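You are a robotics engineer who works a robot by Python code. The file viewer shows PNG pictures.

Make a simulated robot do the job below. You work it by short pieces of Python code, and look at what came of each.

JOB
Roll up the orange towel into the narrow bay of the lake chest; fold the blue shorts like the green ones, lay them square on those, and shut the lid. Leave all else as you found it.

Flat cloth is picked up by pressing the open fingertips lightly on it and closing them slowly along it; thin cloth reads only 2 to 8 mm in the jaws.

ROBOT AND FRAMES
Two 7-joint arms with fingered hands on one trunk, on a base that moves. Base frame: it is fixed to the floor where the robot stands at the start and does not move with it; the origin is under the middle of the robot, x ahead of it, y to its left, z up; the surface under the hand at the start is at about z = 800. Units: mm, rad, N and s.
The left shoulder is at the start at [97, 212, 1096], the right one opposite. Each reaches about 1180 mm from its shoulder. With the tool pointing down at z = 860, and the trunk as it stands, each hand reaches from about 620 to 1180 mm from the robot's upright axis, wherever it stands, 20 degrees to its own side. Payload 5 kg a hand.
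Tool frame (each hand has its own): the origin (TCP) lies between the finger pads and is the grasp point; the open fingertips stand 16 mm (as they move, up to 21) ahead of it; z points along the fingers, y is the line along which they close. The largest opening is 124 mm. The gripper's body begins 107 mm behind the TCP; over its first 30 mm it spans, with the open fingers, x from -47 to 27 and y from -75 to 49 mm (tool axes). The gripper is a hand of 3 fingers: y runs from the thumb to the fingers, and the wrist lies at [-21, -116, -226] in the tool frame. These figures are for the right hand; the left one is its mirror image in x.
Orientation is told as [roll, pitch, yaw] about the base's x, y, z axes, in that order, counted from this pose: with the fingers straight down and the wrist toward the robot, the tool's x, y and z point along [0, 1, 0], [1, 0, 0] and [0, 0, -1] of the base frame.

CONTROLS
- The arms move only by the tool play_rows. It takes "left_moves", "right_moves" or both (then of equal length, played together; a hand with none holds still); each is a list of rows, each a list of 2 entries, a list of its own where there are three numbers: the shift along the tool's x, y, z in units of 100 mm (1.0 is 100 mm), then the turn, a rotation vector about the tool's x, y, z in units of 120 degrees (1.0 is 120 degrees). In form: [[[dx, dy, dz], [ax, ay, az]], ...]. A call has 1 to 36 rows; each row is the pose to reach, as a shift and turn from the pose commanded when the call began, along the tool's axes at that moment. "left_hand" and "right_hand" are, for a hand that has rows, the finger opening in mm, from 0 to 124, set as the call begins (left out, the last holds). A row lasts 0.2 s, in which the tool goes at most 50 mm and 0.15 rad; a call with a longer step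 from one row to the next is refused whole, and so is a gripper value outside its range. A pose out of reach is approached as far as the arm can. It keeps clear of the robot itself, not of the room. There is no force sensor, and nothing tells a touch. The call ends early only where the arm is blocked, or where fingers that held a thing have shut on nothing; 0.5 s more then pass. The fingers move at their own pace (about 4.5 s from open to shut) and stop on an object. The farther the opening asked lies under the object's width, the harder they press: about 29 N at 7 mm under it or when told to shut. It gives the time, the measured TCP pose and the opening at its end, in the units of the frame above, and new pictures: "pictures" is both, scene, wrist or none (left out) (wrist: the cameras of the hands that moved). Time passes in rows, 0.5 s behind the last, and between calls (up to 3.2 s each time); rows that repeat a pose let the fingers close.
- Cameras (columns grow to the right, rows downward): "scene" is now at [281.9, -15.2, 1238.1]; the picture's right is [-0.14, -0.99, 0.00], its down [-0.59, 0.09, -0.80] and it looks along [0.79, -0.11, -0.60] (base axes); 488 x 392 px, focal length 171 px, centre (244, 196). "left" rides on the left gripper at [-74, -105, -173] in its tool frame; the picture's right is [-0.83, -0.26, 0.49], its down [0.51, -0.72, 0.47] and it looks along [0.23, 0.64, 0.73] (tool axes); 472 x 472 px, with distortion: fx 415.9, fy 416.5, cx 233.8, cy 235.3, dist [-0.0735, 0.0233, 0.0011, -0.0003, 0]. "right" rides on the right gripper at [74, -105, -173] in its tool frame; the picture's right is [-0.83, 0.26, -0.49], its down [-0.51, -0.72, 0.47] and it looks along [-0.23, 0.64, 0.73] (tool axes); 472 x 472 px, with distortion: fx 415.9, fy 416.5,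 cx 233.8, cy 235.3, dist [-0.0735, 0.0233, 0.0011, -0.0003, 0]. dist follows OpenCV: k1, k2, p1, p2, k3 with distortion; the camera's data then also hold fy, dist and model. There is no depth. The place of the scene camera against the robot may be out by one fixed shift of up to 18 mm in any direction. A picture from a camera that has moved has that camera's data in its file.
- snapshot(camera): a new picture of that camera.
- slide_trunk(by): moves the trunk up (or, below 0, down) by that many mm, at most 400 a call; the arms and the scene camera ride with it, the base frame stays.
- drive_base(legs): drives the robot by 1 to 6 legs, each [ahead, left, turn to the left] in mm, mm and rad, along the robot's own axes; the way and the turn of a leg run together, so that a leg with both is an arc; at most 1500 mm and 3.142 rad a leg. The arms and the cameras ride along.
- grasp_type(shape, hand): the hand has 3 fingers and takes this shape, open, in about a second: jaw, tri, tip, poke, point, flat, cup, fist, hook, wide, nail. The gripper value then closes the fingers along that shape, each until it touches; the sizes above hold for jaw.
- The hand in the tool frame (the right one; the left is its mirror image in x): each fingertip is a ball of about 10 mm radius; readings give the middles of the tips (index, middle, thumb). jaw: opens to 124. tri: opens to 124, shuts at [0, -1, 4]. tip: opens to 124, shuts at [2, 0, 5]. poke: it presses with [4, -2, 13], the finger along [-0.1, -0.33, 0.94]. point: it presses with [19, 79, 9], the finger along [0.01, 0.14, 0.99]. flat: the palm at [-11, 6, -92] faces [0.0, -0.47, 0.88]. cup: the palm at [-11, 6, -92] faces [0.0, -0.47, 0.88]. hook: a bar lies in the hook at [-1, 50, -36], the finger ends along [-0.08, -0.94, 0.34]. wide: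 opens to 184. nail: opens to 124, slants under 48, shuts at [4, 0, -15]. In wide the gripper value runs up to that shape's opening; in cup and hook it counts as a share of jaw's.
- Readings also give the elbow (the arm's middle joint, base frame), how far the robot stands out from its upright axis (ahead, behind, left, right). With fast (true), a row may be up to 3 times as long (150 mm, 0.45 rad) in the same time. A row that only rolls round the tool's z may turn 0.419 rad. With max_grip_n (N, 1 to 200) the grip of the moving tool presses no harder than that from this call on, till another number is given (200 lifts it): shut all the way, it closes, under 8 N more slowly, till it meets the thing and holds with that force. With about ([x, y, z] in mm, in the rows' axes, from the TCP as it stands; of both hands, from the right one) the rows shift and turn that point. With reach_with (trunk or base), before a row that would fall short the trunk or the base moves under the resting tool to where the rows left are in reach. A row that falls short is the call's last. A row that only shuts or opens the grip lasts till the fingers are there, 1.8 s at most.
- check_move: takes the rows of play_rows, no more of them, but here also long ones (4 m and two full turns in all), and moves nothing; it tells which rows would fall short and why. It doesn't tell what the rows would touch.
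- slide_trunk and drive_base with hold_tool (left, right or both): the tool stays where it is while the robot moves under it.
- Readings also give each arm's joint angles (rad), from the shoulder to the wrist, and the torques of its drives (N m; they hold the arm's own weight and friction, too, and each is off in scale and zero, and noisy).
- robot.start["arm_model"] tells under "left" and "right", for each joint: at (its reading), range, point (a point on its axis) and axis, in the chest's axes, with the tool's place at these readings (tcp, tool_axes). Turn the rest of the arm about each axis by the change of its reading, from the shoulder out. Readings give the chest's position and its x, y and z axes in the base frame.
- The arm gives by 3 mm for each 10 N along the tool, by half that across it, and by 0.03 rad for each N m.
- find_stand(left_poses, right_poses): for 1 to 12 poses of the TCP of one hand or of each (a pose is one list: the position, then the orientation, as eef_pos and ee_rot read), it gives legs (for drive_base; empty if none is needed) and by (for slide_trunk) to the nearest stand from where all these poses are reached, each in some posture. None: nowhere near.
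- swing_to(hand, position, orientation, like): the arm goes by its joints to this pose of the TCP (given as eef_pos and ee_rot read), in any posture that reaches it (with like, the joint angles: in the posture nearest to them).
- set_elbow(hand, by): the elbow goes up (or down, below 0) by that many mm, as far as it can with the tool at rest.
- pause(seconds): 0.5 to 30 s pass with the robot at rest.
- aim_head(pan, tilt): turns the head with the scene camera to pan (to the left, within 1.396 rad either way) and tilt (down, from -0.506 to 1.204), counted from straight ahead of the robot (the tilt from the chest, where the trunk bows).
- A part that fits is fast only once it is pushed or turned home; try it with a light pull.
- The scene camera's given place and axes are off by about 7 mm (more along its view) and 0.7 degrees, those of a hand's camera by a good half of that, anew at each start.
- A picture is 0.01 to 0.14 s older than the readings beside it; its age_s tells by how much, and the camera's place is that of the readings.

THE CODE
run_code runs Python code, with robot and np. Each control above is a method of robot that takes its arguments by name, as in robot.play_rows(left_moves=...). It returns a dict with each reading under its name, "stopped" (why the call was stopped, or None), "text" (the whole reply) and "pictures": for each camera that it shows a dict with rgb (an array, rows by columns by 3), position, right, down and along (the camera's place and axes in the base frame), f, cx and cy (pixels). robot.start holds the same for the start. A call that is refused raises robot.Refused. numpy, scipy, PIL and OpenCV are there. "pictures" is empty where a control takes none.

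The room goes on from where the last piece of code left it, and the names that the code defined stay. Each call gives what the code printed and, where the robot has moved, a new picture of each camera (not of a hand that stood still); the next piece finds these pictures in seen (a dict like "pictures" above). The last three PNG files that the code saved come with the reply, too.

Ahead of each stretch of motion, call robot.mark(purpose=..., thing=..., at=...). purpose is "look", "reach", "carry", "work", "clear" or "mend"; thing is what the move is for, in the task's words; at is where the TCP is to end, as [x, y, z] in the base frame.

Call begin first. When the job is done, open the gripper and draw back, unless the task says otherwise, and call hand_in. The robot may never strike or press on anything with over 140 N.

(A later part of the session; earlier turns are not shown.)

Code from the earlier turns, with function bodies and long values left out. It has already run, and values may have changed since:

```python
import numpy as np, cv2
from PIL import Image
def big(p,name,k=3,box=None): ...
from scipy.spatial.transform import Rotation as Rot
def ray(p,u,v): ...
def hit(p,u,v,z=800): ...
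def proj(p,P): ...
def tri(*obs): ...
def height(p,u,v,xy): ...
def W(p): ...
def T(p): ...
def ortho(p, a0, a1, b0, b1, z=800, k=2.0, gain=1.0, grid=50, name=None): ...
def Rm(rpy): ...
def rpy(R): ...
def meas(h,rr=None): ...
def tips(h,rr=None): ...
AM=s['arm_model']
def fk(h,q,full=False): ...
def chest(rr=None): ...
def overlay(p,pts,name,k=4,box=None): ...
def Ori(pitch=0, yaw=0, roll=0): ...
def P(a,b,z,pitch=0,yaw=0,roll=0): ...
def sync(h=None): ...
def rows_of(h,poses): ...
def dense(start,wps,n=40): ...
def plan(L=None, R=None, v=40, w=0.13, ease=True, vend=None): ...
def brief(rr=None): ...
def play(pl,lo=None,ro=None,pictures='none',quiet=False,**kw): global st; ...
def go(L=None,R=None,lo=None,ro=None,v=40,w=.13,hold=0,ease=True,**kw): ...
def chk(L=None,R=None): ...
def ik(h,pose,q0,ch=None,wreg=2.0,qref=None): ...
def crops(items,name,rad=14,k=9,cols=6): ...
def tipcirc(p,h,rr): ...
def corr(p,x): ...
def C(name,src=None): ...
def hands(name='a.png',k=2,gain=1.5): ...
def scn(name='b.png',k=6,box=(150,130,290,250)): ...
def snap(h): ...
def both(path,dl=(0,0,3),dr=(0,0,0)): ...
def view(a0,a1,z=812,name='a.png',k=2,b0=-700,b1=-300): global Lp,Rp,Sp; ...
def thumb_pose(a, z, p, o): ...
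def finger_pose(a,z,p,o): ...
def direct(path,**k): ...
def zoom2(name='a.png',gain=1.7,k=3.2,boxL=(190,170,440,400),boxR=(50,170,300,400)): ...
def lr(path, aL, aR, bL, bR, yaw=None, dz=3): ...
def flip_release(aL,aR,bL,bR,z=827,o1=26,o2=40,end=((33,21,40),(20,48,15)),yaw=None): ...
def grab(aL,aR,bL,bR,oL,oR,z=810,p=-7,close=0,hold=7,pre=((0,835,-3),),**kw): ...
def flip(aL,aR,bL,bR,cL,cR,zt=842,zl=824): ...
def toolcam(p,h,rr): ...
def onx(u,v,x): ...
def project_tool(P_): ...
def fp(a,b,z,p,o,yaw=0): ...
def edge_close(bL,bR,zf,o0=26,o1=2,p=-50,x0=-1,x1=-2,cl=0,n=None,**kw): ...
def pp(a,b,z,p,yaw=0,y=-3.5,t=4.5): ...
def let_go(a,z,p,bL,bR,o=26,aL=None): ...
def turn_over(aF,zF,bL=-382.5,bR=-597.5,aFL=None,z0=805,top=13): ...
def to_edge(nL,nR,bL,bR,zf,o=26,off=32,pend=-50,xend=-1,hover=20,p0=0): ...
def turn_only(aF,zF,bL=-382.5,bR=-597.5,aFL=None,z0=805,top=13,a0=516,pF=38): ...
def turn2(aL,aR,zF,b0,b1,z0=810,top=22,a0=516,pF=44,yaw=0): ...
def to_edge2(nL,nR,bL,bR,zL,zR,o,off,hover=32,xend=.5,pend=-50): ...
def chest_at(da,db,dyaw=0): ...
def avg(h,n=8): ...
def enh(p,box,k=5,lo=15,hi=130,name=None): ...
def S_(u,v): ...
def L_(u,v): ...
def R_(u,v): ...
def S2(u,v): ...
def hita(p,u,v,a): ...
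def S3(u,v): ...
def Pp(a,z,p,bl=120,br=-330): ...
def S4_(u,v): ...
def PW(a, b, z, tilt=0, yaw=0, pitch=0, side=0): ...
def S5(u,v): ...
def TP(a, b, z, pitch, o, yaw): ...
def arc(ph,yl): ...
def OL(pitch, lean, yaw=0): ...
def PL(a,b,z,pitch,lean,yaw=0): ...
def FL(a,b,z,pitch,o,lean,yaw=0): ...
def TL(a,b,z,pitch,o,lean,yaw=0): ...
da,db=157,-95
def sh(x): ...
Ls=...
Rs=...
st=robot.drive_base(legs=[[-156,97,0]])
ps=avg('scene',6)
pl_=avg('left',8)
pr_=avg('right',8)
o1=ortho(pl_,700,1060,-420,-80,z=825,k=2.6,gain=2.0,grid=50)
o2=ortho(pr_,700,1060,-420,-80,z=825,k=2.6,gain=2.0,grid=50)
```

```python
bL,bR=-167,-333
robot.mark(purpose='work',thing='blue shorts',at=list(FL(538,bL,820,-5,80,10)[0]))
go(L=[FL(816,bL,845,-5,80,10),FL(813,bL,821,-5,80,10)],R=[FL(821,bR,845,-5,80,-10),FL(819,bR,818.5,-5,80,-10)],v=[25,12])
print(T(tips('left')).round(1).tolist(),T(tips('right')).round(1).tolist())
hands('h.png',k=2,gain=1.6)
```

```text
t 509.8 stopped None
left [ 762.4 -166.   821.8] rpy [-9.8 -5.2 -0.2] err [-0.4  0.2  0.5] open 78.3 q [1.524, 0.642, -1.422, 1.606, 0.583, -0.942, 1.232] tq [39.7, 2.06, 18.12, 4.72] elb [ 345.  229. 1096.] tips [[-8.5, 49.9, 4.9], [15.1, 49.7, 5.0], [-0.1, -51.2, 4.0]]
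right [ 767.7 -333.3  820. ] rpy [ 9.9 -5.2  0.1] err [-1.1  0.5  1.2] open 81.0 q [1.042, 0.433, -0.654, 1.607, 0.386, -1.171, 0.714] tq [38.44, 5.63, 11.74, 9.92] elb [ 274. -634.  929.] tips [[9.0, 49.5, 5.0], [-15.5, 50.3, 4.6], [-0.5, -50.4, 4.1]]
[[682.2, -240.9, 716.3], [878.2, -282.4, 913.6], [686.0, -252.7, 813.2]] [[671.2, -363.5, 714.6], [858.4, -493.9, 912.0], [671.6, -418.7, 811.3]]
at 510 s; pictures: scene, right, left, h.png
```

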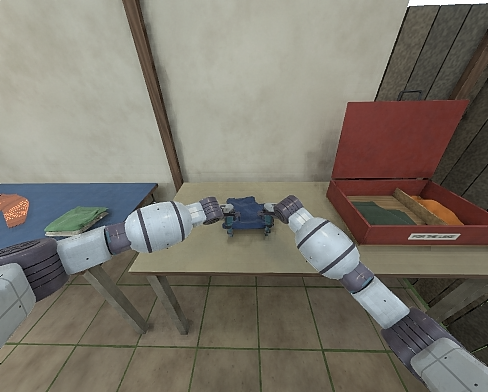

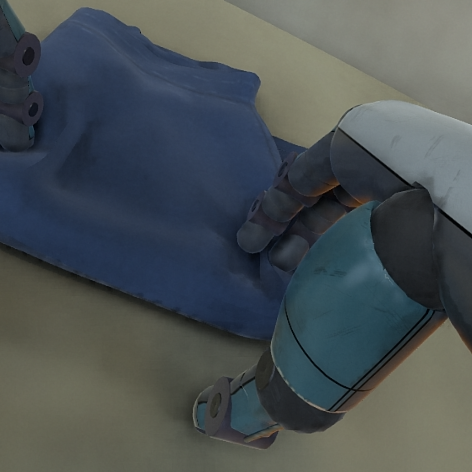

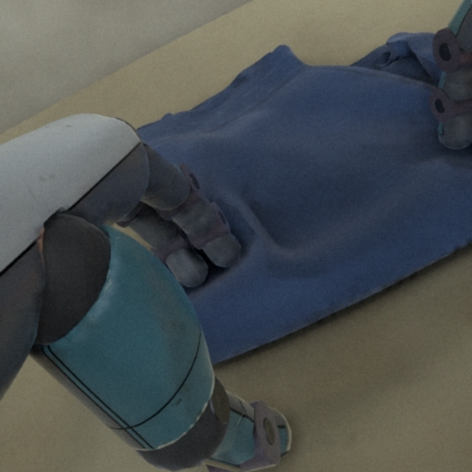

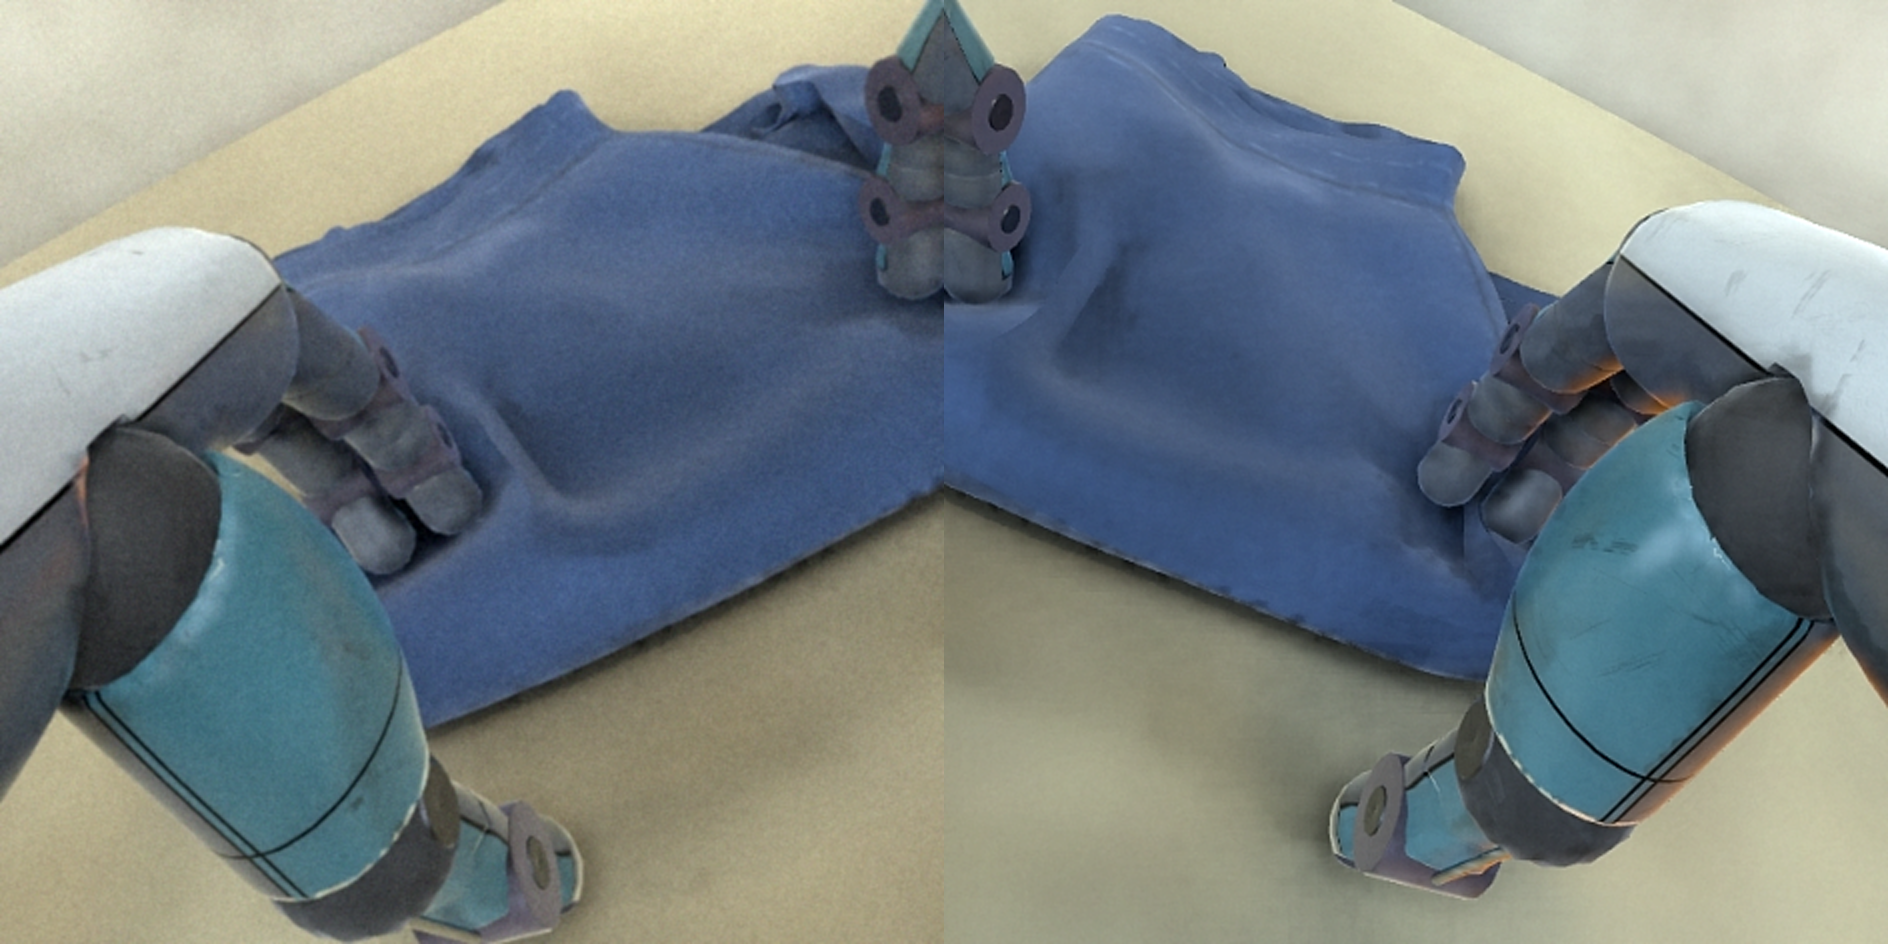

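```python
def crease_a(h,b,z=818,a0=430,a1=900):
    p=avg(h,3); A=np.arange(a0,a1,1.); uv=proj(p,np.array([W([a,b,z]) for a in A]))
    ok=(uv[:,0]>1)&(uv[:,0]<470)&(uv[:,1]>1)&(uv[:,1]<470)
    c=np.array([p['rgbf'][int(round(v)),int(round(u))] if o else [0,0,0] for (u,v),o in zip(uv,ok)])
    bl=(c[:,2]>c[:,0]*1.35)&(c[:,2]>c[:,1]*1.12)&(c[:,2]>25)
    for i in range(len(A)-8):
        if bl[i:i+8].all(): return A[i]
print(crease_a('left',-215),crease_a('right',-285))
go(L=[FL(811,bL,819.5,-3,80,10),FL(713,bL,819.5,-3,80,10)],R=[FL(817,bR,817,-3,80,-10),FL(715,bR,817,-3,80,-10)],v=[8,18])
print(crease_a('left',-215),crease_a('right',-285))
hands('h.png',k=2,gain=1.6)
```

```text
749.0 750.0
t 511.8 stopped None
left [ 662.8 -166.5  821.6] rpy [-9.9 -3.4 -0.1] err [ 0.  -0.4  0.1] open 80.5 q [1.461, 0.747, -1.422, 1.871, 0.51, -1.066, 1.347] tq [35.9, 4.27, 16.64, 6.18] elb [ 307.  270. 1089.] tips [[-8.1, 49.4, 5.1], [15.1, 49.7, 5.0], [-0.1, -51.2, 4.0]]
right [ 663.6 -334.1  819.5] rpy [10.  -3.4  0.1] err [-1.2 -0.3  0.5] open 81.3 q [0.895, 0.522, -0.644, 1.883, 0.356, -1.288, 0.813] tq [32.55, 7.24, 11.69, 10.18] elb [ 214. -674.  909.] tips [[9.0, 49.5, 5.0], [-15.5, 49.7, 5.3], [-0.5, -50.4, 4.1]]
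656.0 655.0
at 512 s; pictures: scene, right, left, h.png
```

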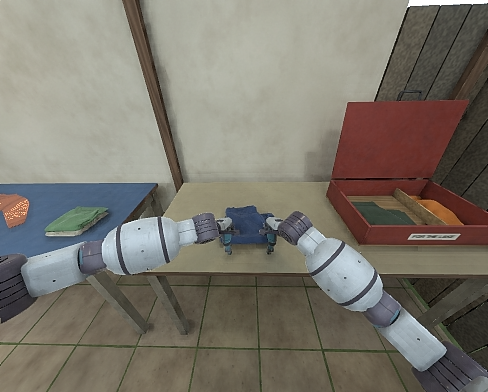

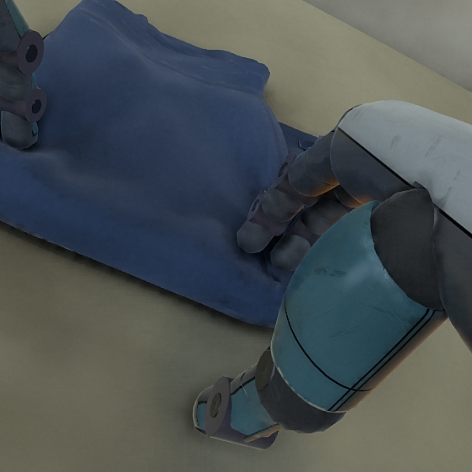

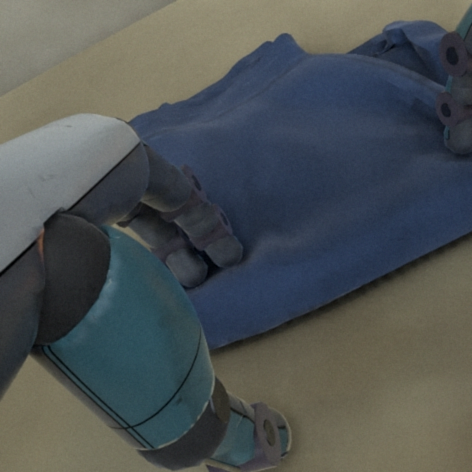

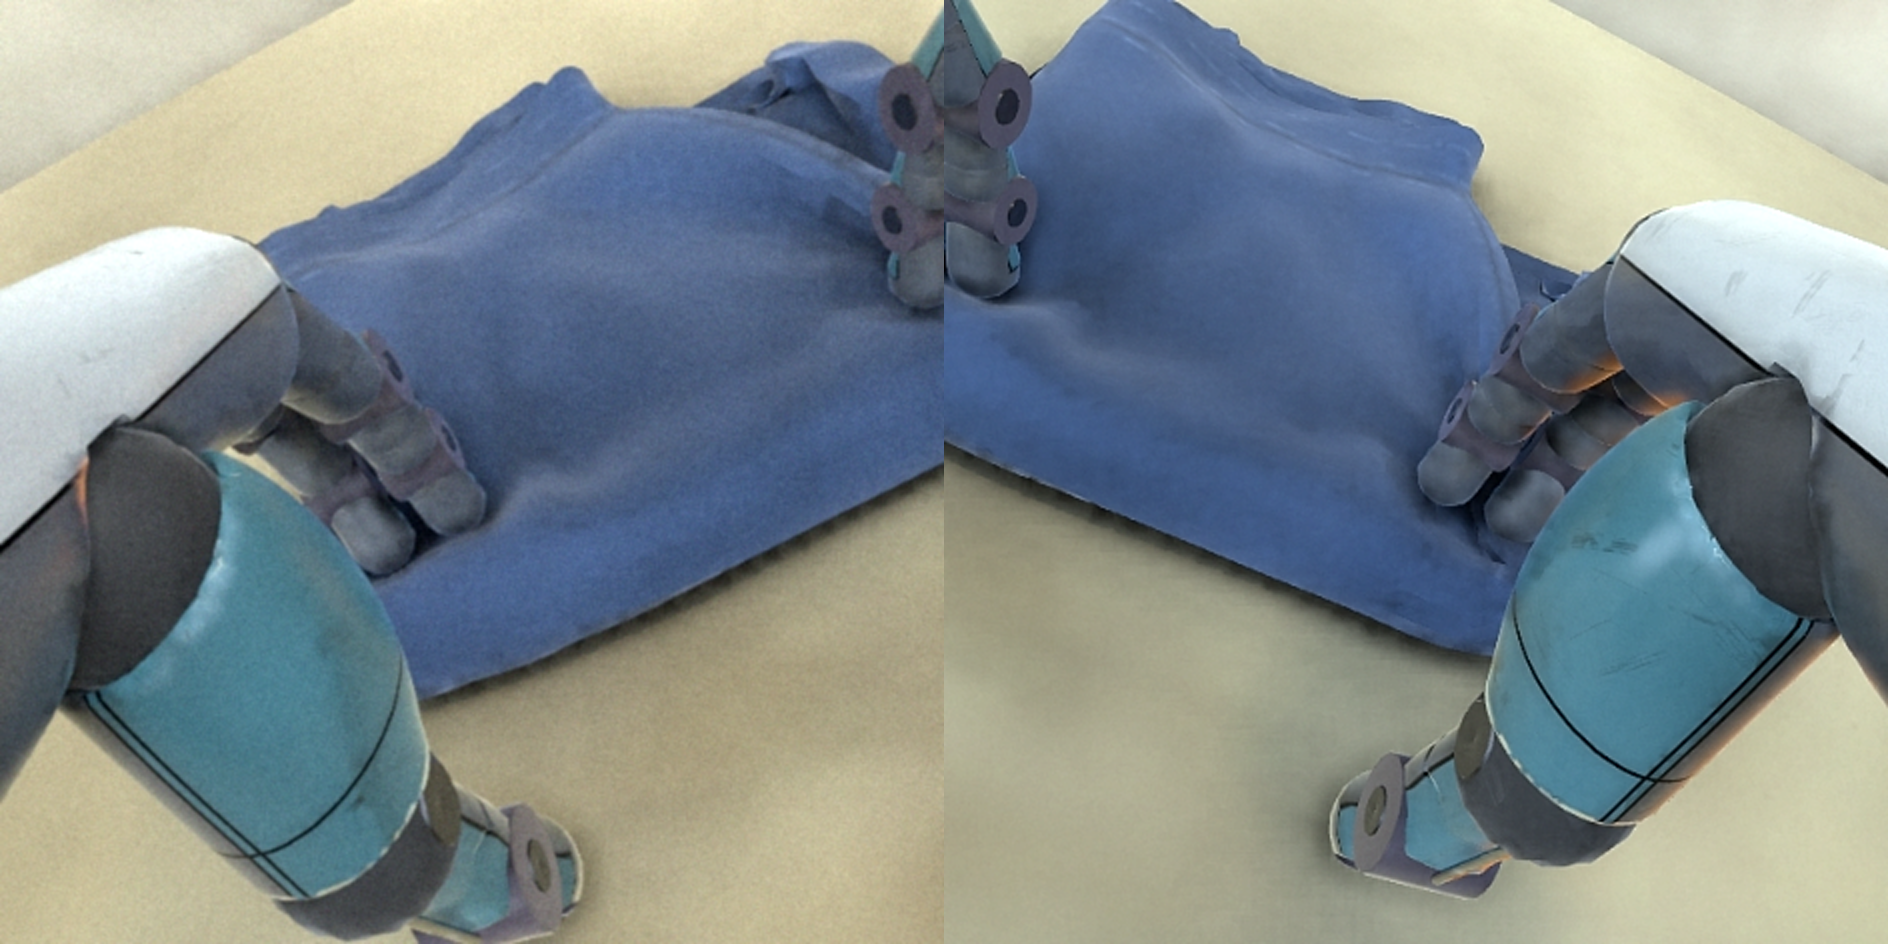

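```python
go(L=[FL(605,bL,819,-3,80,10),FL(533,bL,817.5,-24,80,10)],R=[FL(605,bR,816.5,-3,80,-10),FL(532,bR,815,-24,80,-10)],v=22,w=.10)
print(crease_a('left',-215),crease_a('right',-285))
hands('h.png',k=2,gain=1.6)
ps=avg('scene',6); ortho(ps,420,850,-450,-50,z=820,k=2.4,gain=1.3,name='o.png')
```

```text
t 514.5 stopped None
left [ 485.1 -167.5  801.9] rpy [ -9.9 -24.2   0.1] err [-0.3 -1.4  0.5] open 78.6 q [1.148, 0.894, -1.538, 2.286, -0.332, -1.246, 1.709] tq [23.0, 10.16, 10.87, 10.21] elb [ 200.  320. 1030.] tips [[-8.1, 49.1, 4.9], [15.7, 49.5, 4.7], [-0.1, -51.2, 4.0]]
right [ 483.6 -334.2  799.8] rpy [  9.9 -24.1   0.1] err [-0.9 -0.4  0.9] open 81.3 q [0.398, 0.667, -0.668, 2.299, -0.291, -1.037, 1.091] tq [13.31, 11.35, 7.92, 11.8] elb [  13. -735.  884.] tips [[8.8, 50.3, 5.1], [-15.5, 49.7, 5.3], [-0.5, -50.4, 4.1]]
456.0 451.0
at 514 s; pictures: scene, right, left, h.png, o.png
```

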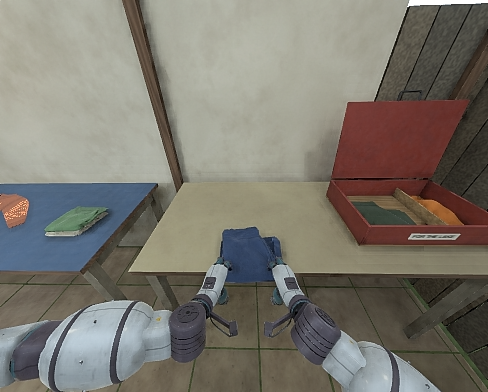

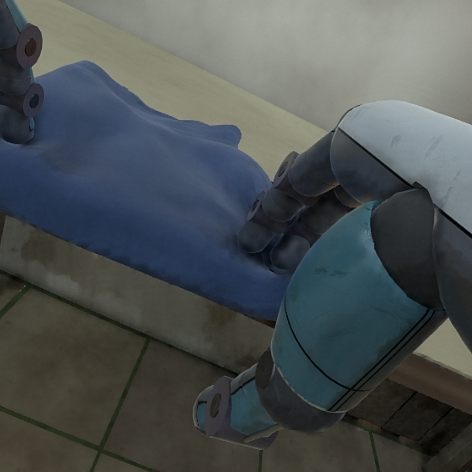

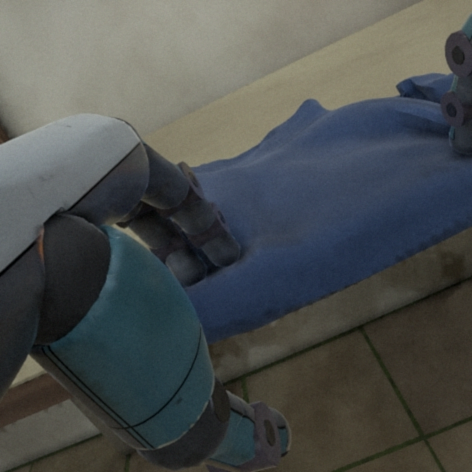

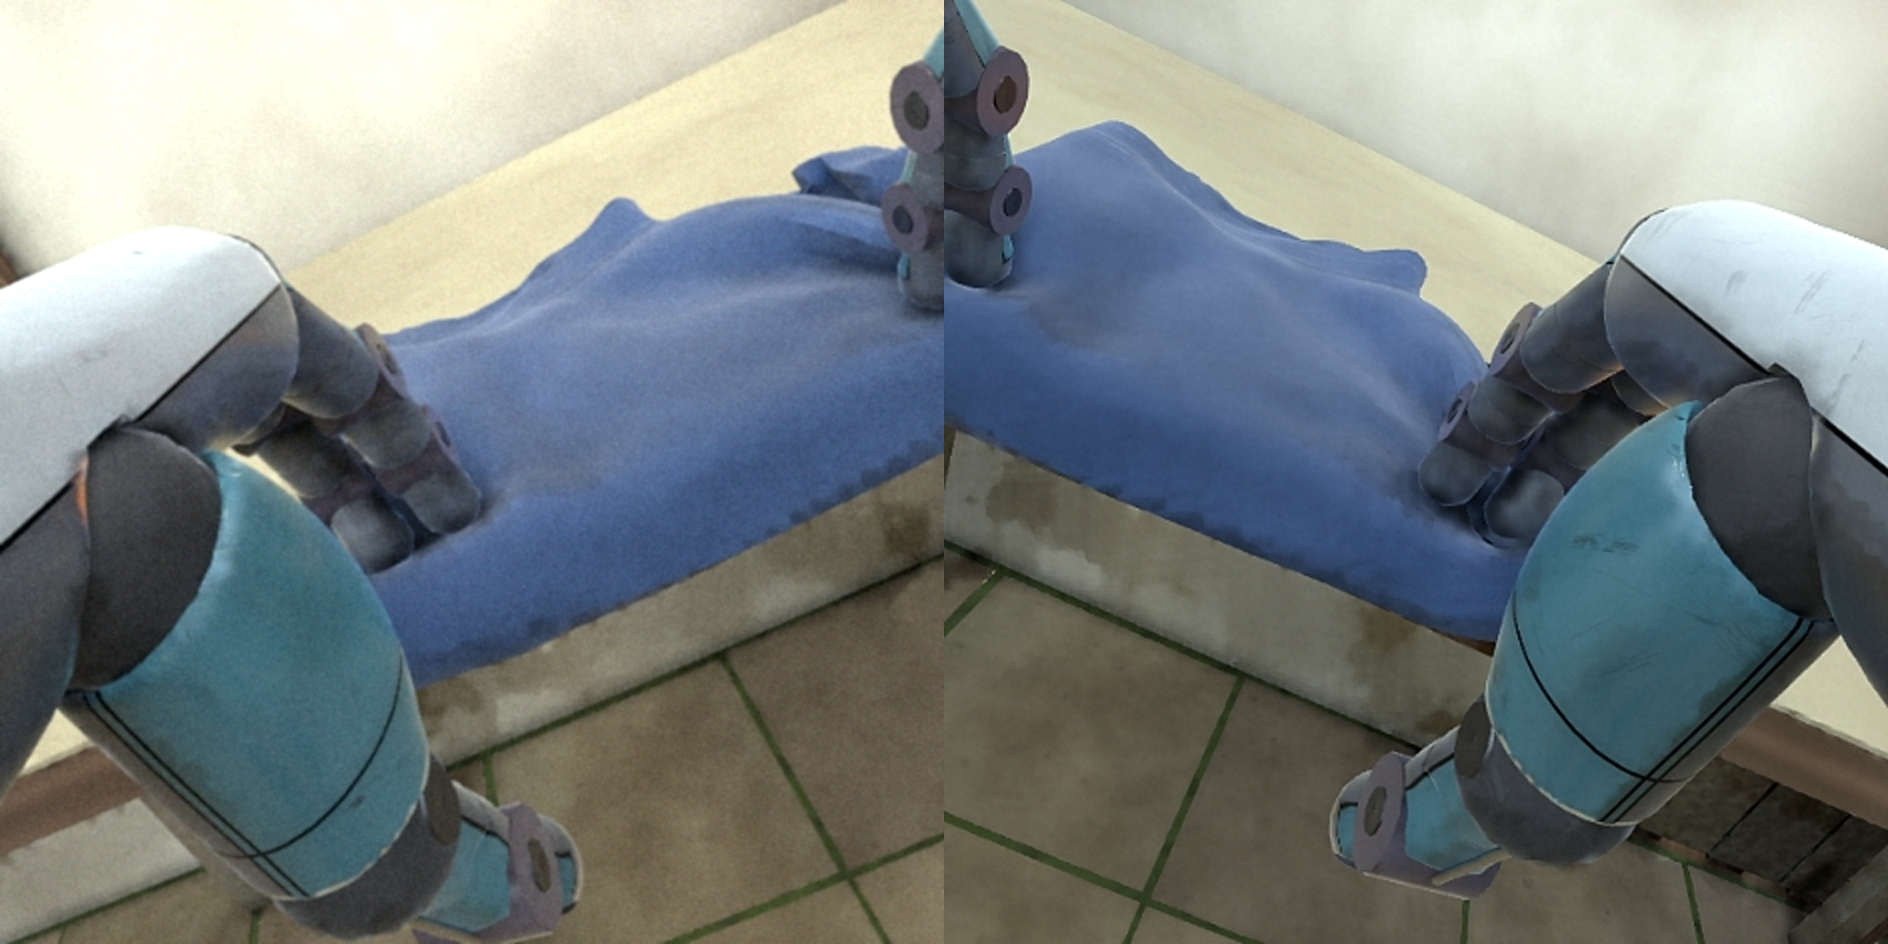

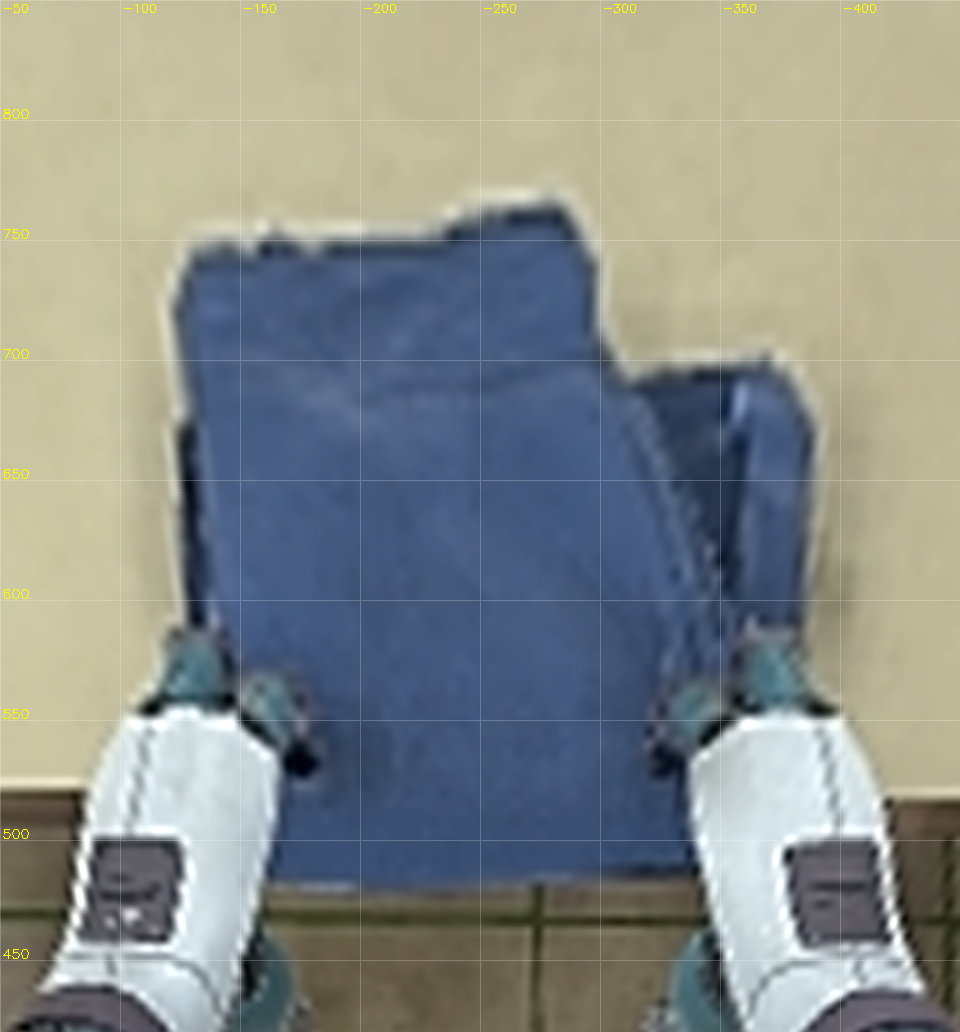

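```python
robot.mark(purpose='reach',thing='blue shorts',at=list(TL(510,bL,799,-64,6,10)[0]))
def seq(b,ln,dz):
    return [FL(526,b,817+dz,-33,80,ln),FL(529,b,832+dz,-47,80,ln),TL(498,b,750,-64,80,ln)]
go(L=seq(bL,10,0),R=seq(bR,-10,-2.5),v=20,w=.12,quiet=True)
os_=[77,72,67,62,57,52,47,42,37,32,27,22,17,12,8,6,6,6]
az=[(500,756),(502,765),(504,774),(506,782),(507,788),(508,792),(509,795),(509.5,797)]+[(510,798)]*10
play(dict(left=[TL(a,bL,z,-64,o,10) for (a,z),o in zip(az,os_)],right=[TL(a,bR,z-1.5,-64,o,-10) for (a,z),o in zip(az,os_)]),lo=0,ro=0)
hands('h.png',k=2,gain=1.6)
ps=avg('scene',6); ortho(ps,420,850,-450,-50,z=820,k=2.4,gain=1.3,name='o.png')
```

```text
t 520.3 stopped None
left [ 512.8 -167.4  813.3] rpy [-10.  -64.5   0.1] err [-0.1 -1.1  1.5] open 0.0 q [0.984, 0.81, -1.606, 2.014, -1.306, -1.333, 2.044] tq [19.53, 10.82, 7.89, 9.88] elb [171. 290. 973.] tips [[-8.8, 6.5, 6.3], [16.6, 7.6, 4.9], [0.8, -18.7, 4.9]]
right [ 512.3 -333.4  811. ] rpy [  9.9 -64.3  -0.1] err [-0.6  0.2  0.7] open 0.0 q [0.157, 0.457, -0.522, 2.021, -1.752, -0.553, 2.021] tq [6.96, 8.01, 5.06, 13.28] elb [ -90. -653.  844.] tips [[9.1, 4.6, 5.1], [-16.2, 7.0, 6.2], [-1.1, -18.2, 5.0]]
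at 520 s; pictures: scene, right, left, h.png, o.png
```

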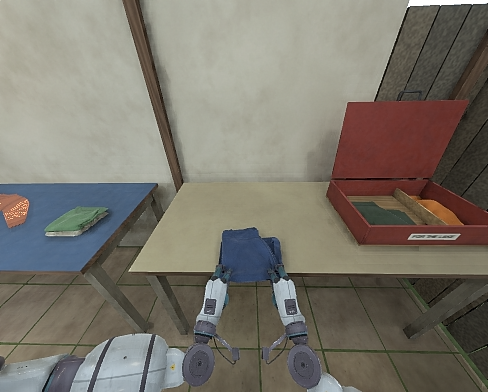

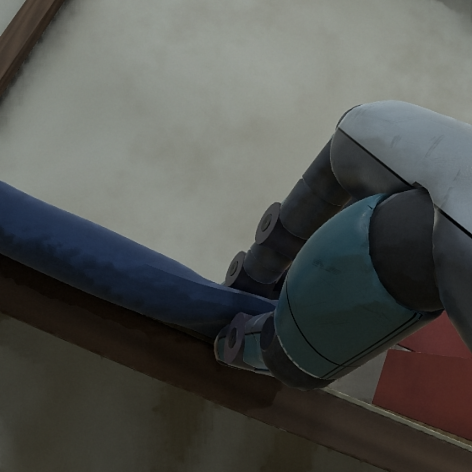

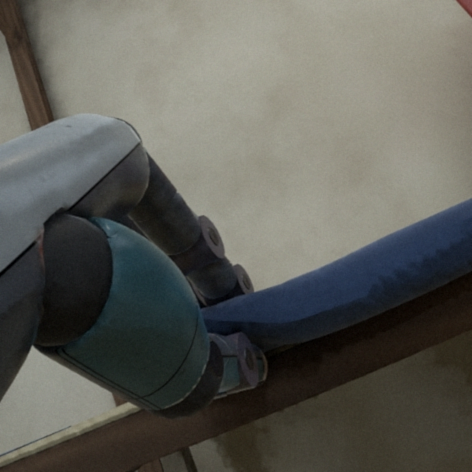

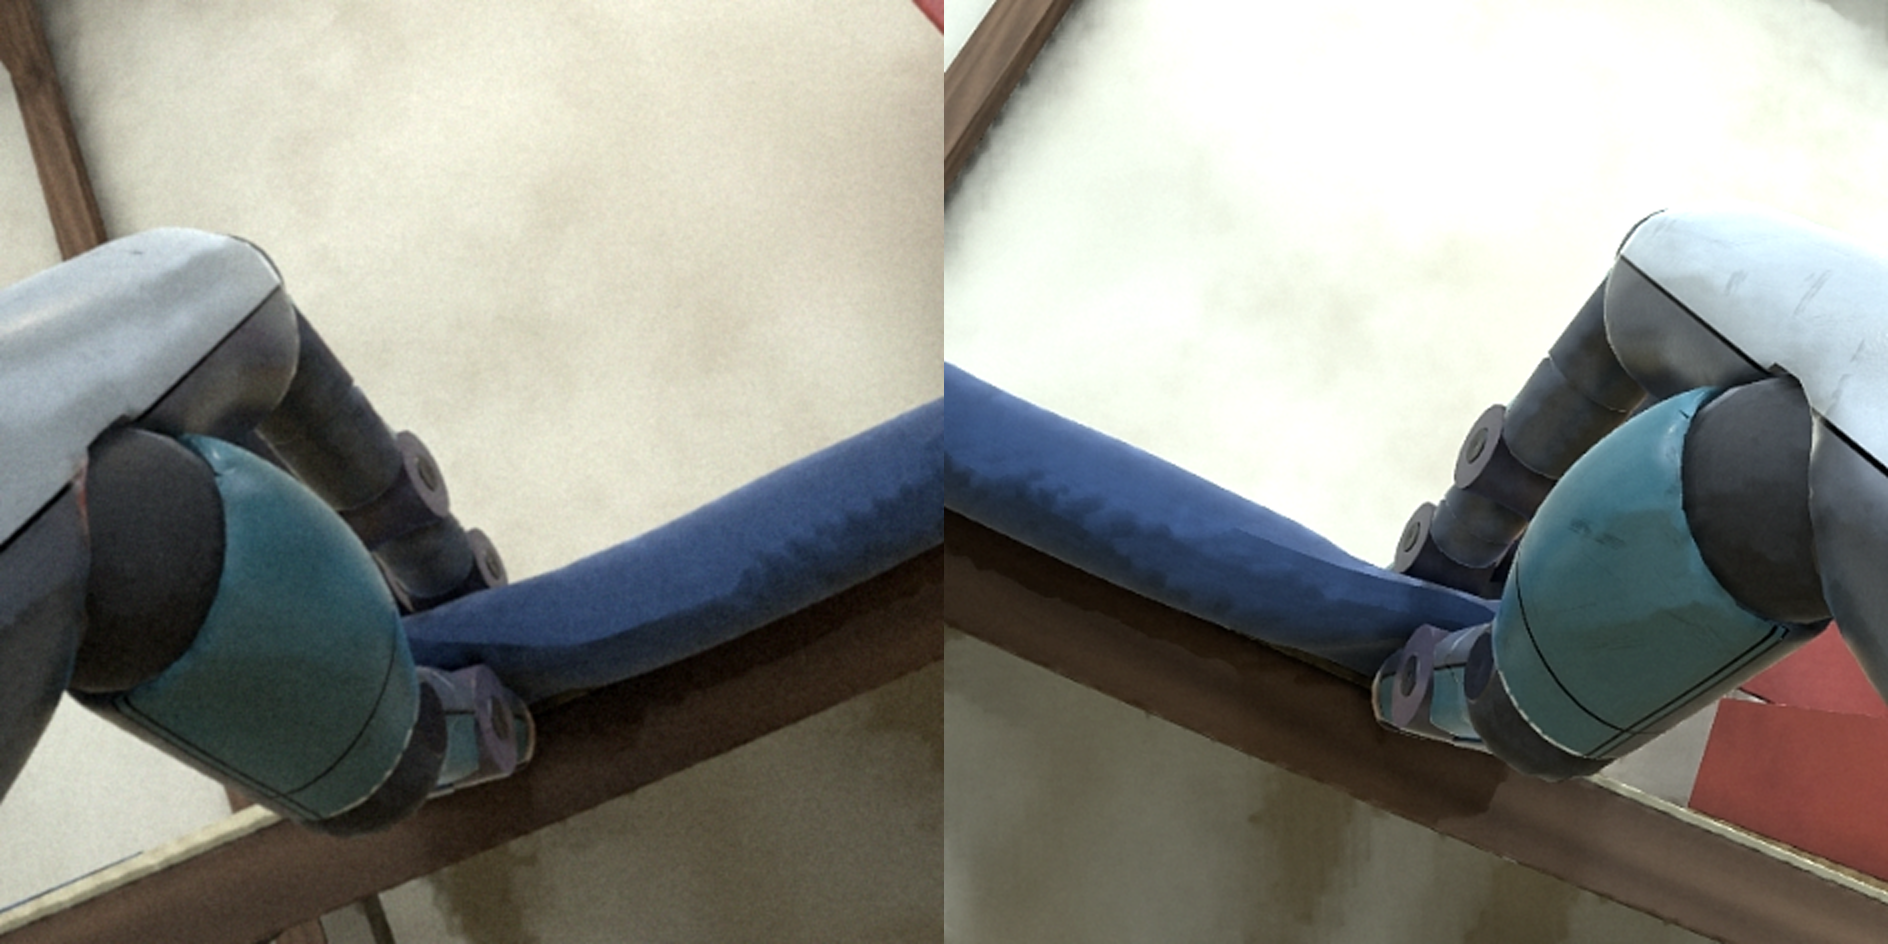

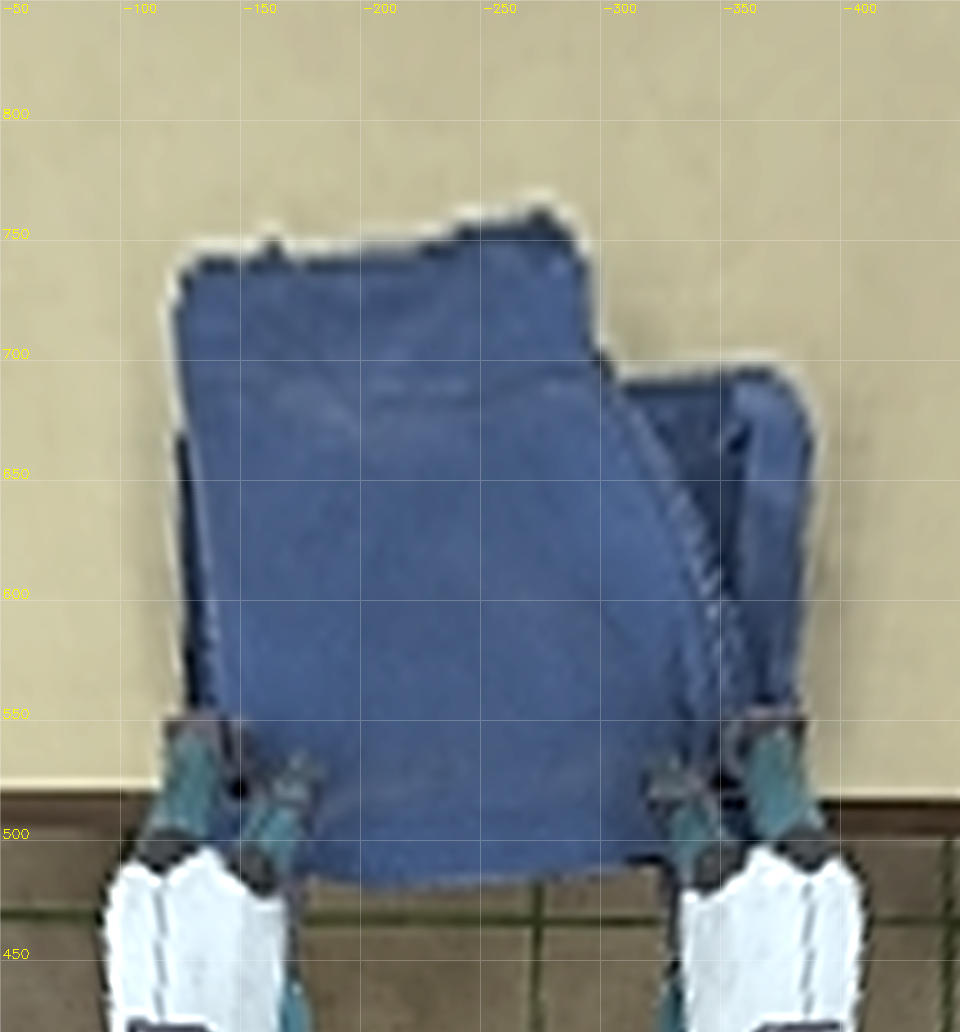

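```python
robot.mark(purpose='carry',thing='blue shorts',at=list(PL(760,bL,1200,-12,10)[0]))
wp=[(515,850,-56),(545,930,-40),(610,1020,-24),(690,1100,-15),(745,1190,-12)]
go(L=[PL(a,bL,z,p,10) for a,z,p in wp],R=[PL(a,bR,z-2,p,-10) for a,z,p in wp],v=[18,25,30,30,30],w=.10)
hands('h.png',k=2,gain=1.6)
ps=avg('scene',6); big(ps,'s.png',k=6,box=(170,90,330,280))
```

```text
t 524.5 stopped None
left [ 744.1 -168.3 1189.6] rpy [-10.2 -12.1   0.1] err [-0.9 -1.3 -0.4] open 0.0 q [1.855, 0.693, -1.161, 1.847, 0.871, -1.351, 1.117] tq [42.05, 0.15, 19.97, 0.23] elb [ 369.  251. 1233.] tips [[-9.3, 4.9, 6.3], [16.3, 4.5, 4.2], [1.5, -19.0, 5.1]]
right [ 744.5 -333.1 1188.3] rpy [ 10.1 -11.9   0.1] err [-0.5 -0.1  0.3] open 0.0 q [1.407, 0.379, -0.475, 1.862, 0.515, -1.71, 0.686] tq [44.66, 3.87, 11.83, 5.86] elb [ 386. -614. 1050.] tips [[9.1, 4.9, 5.0], [-16.0, 5.7, 4.9], [-0.9, -18.1, 4.8]]
at 526 s; pictures: scene, right, left, h.png, s.png
```

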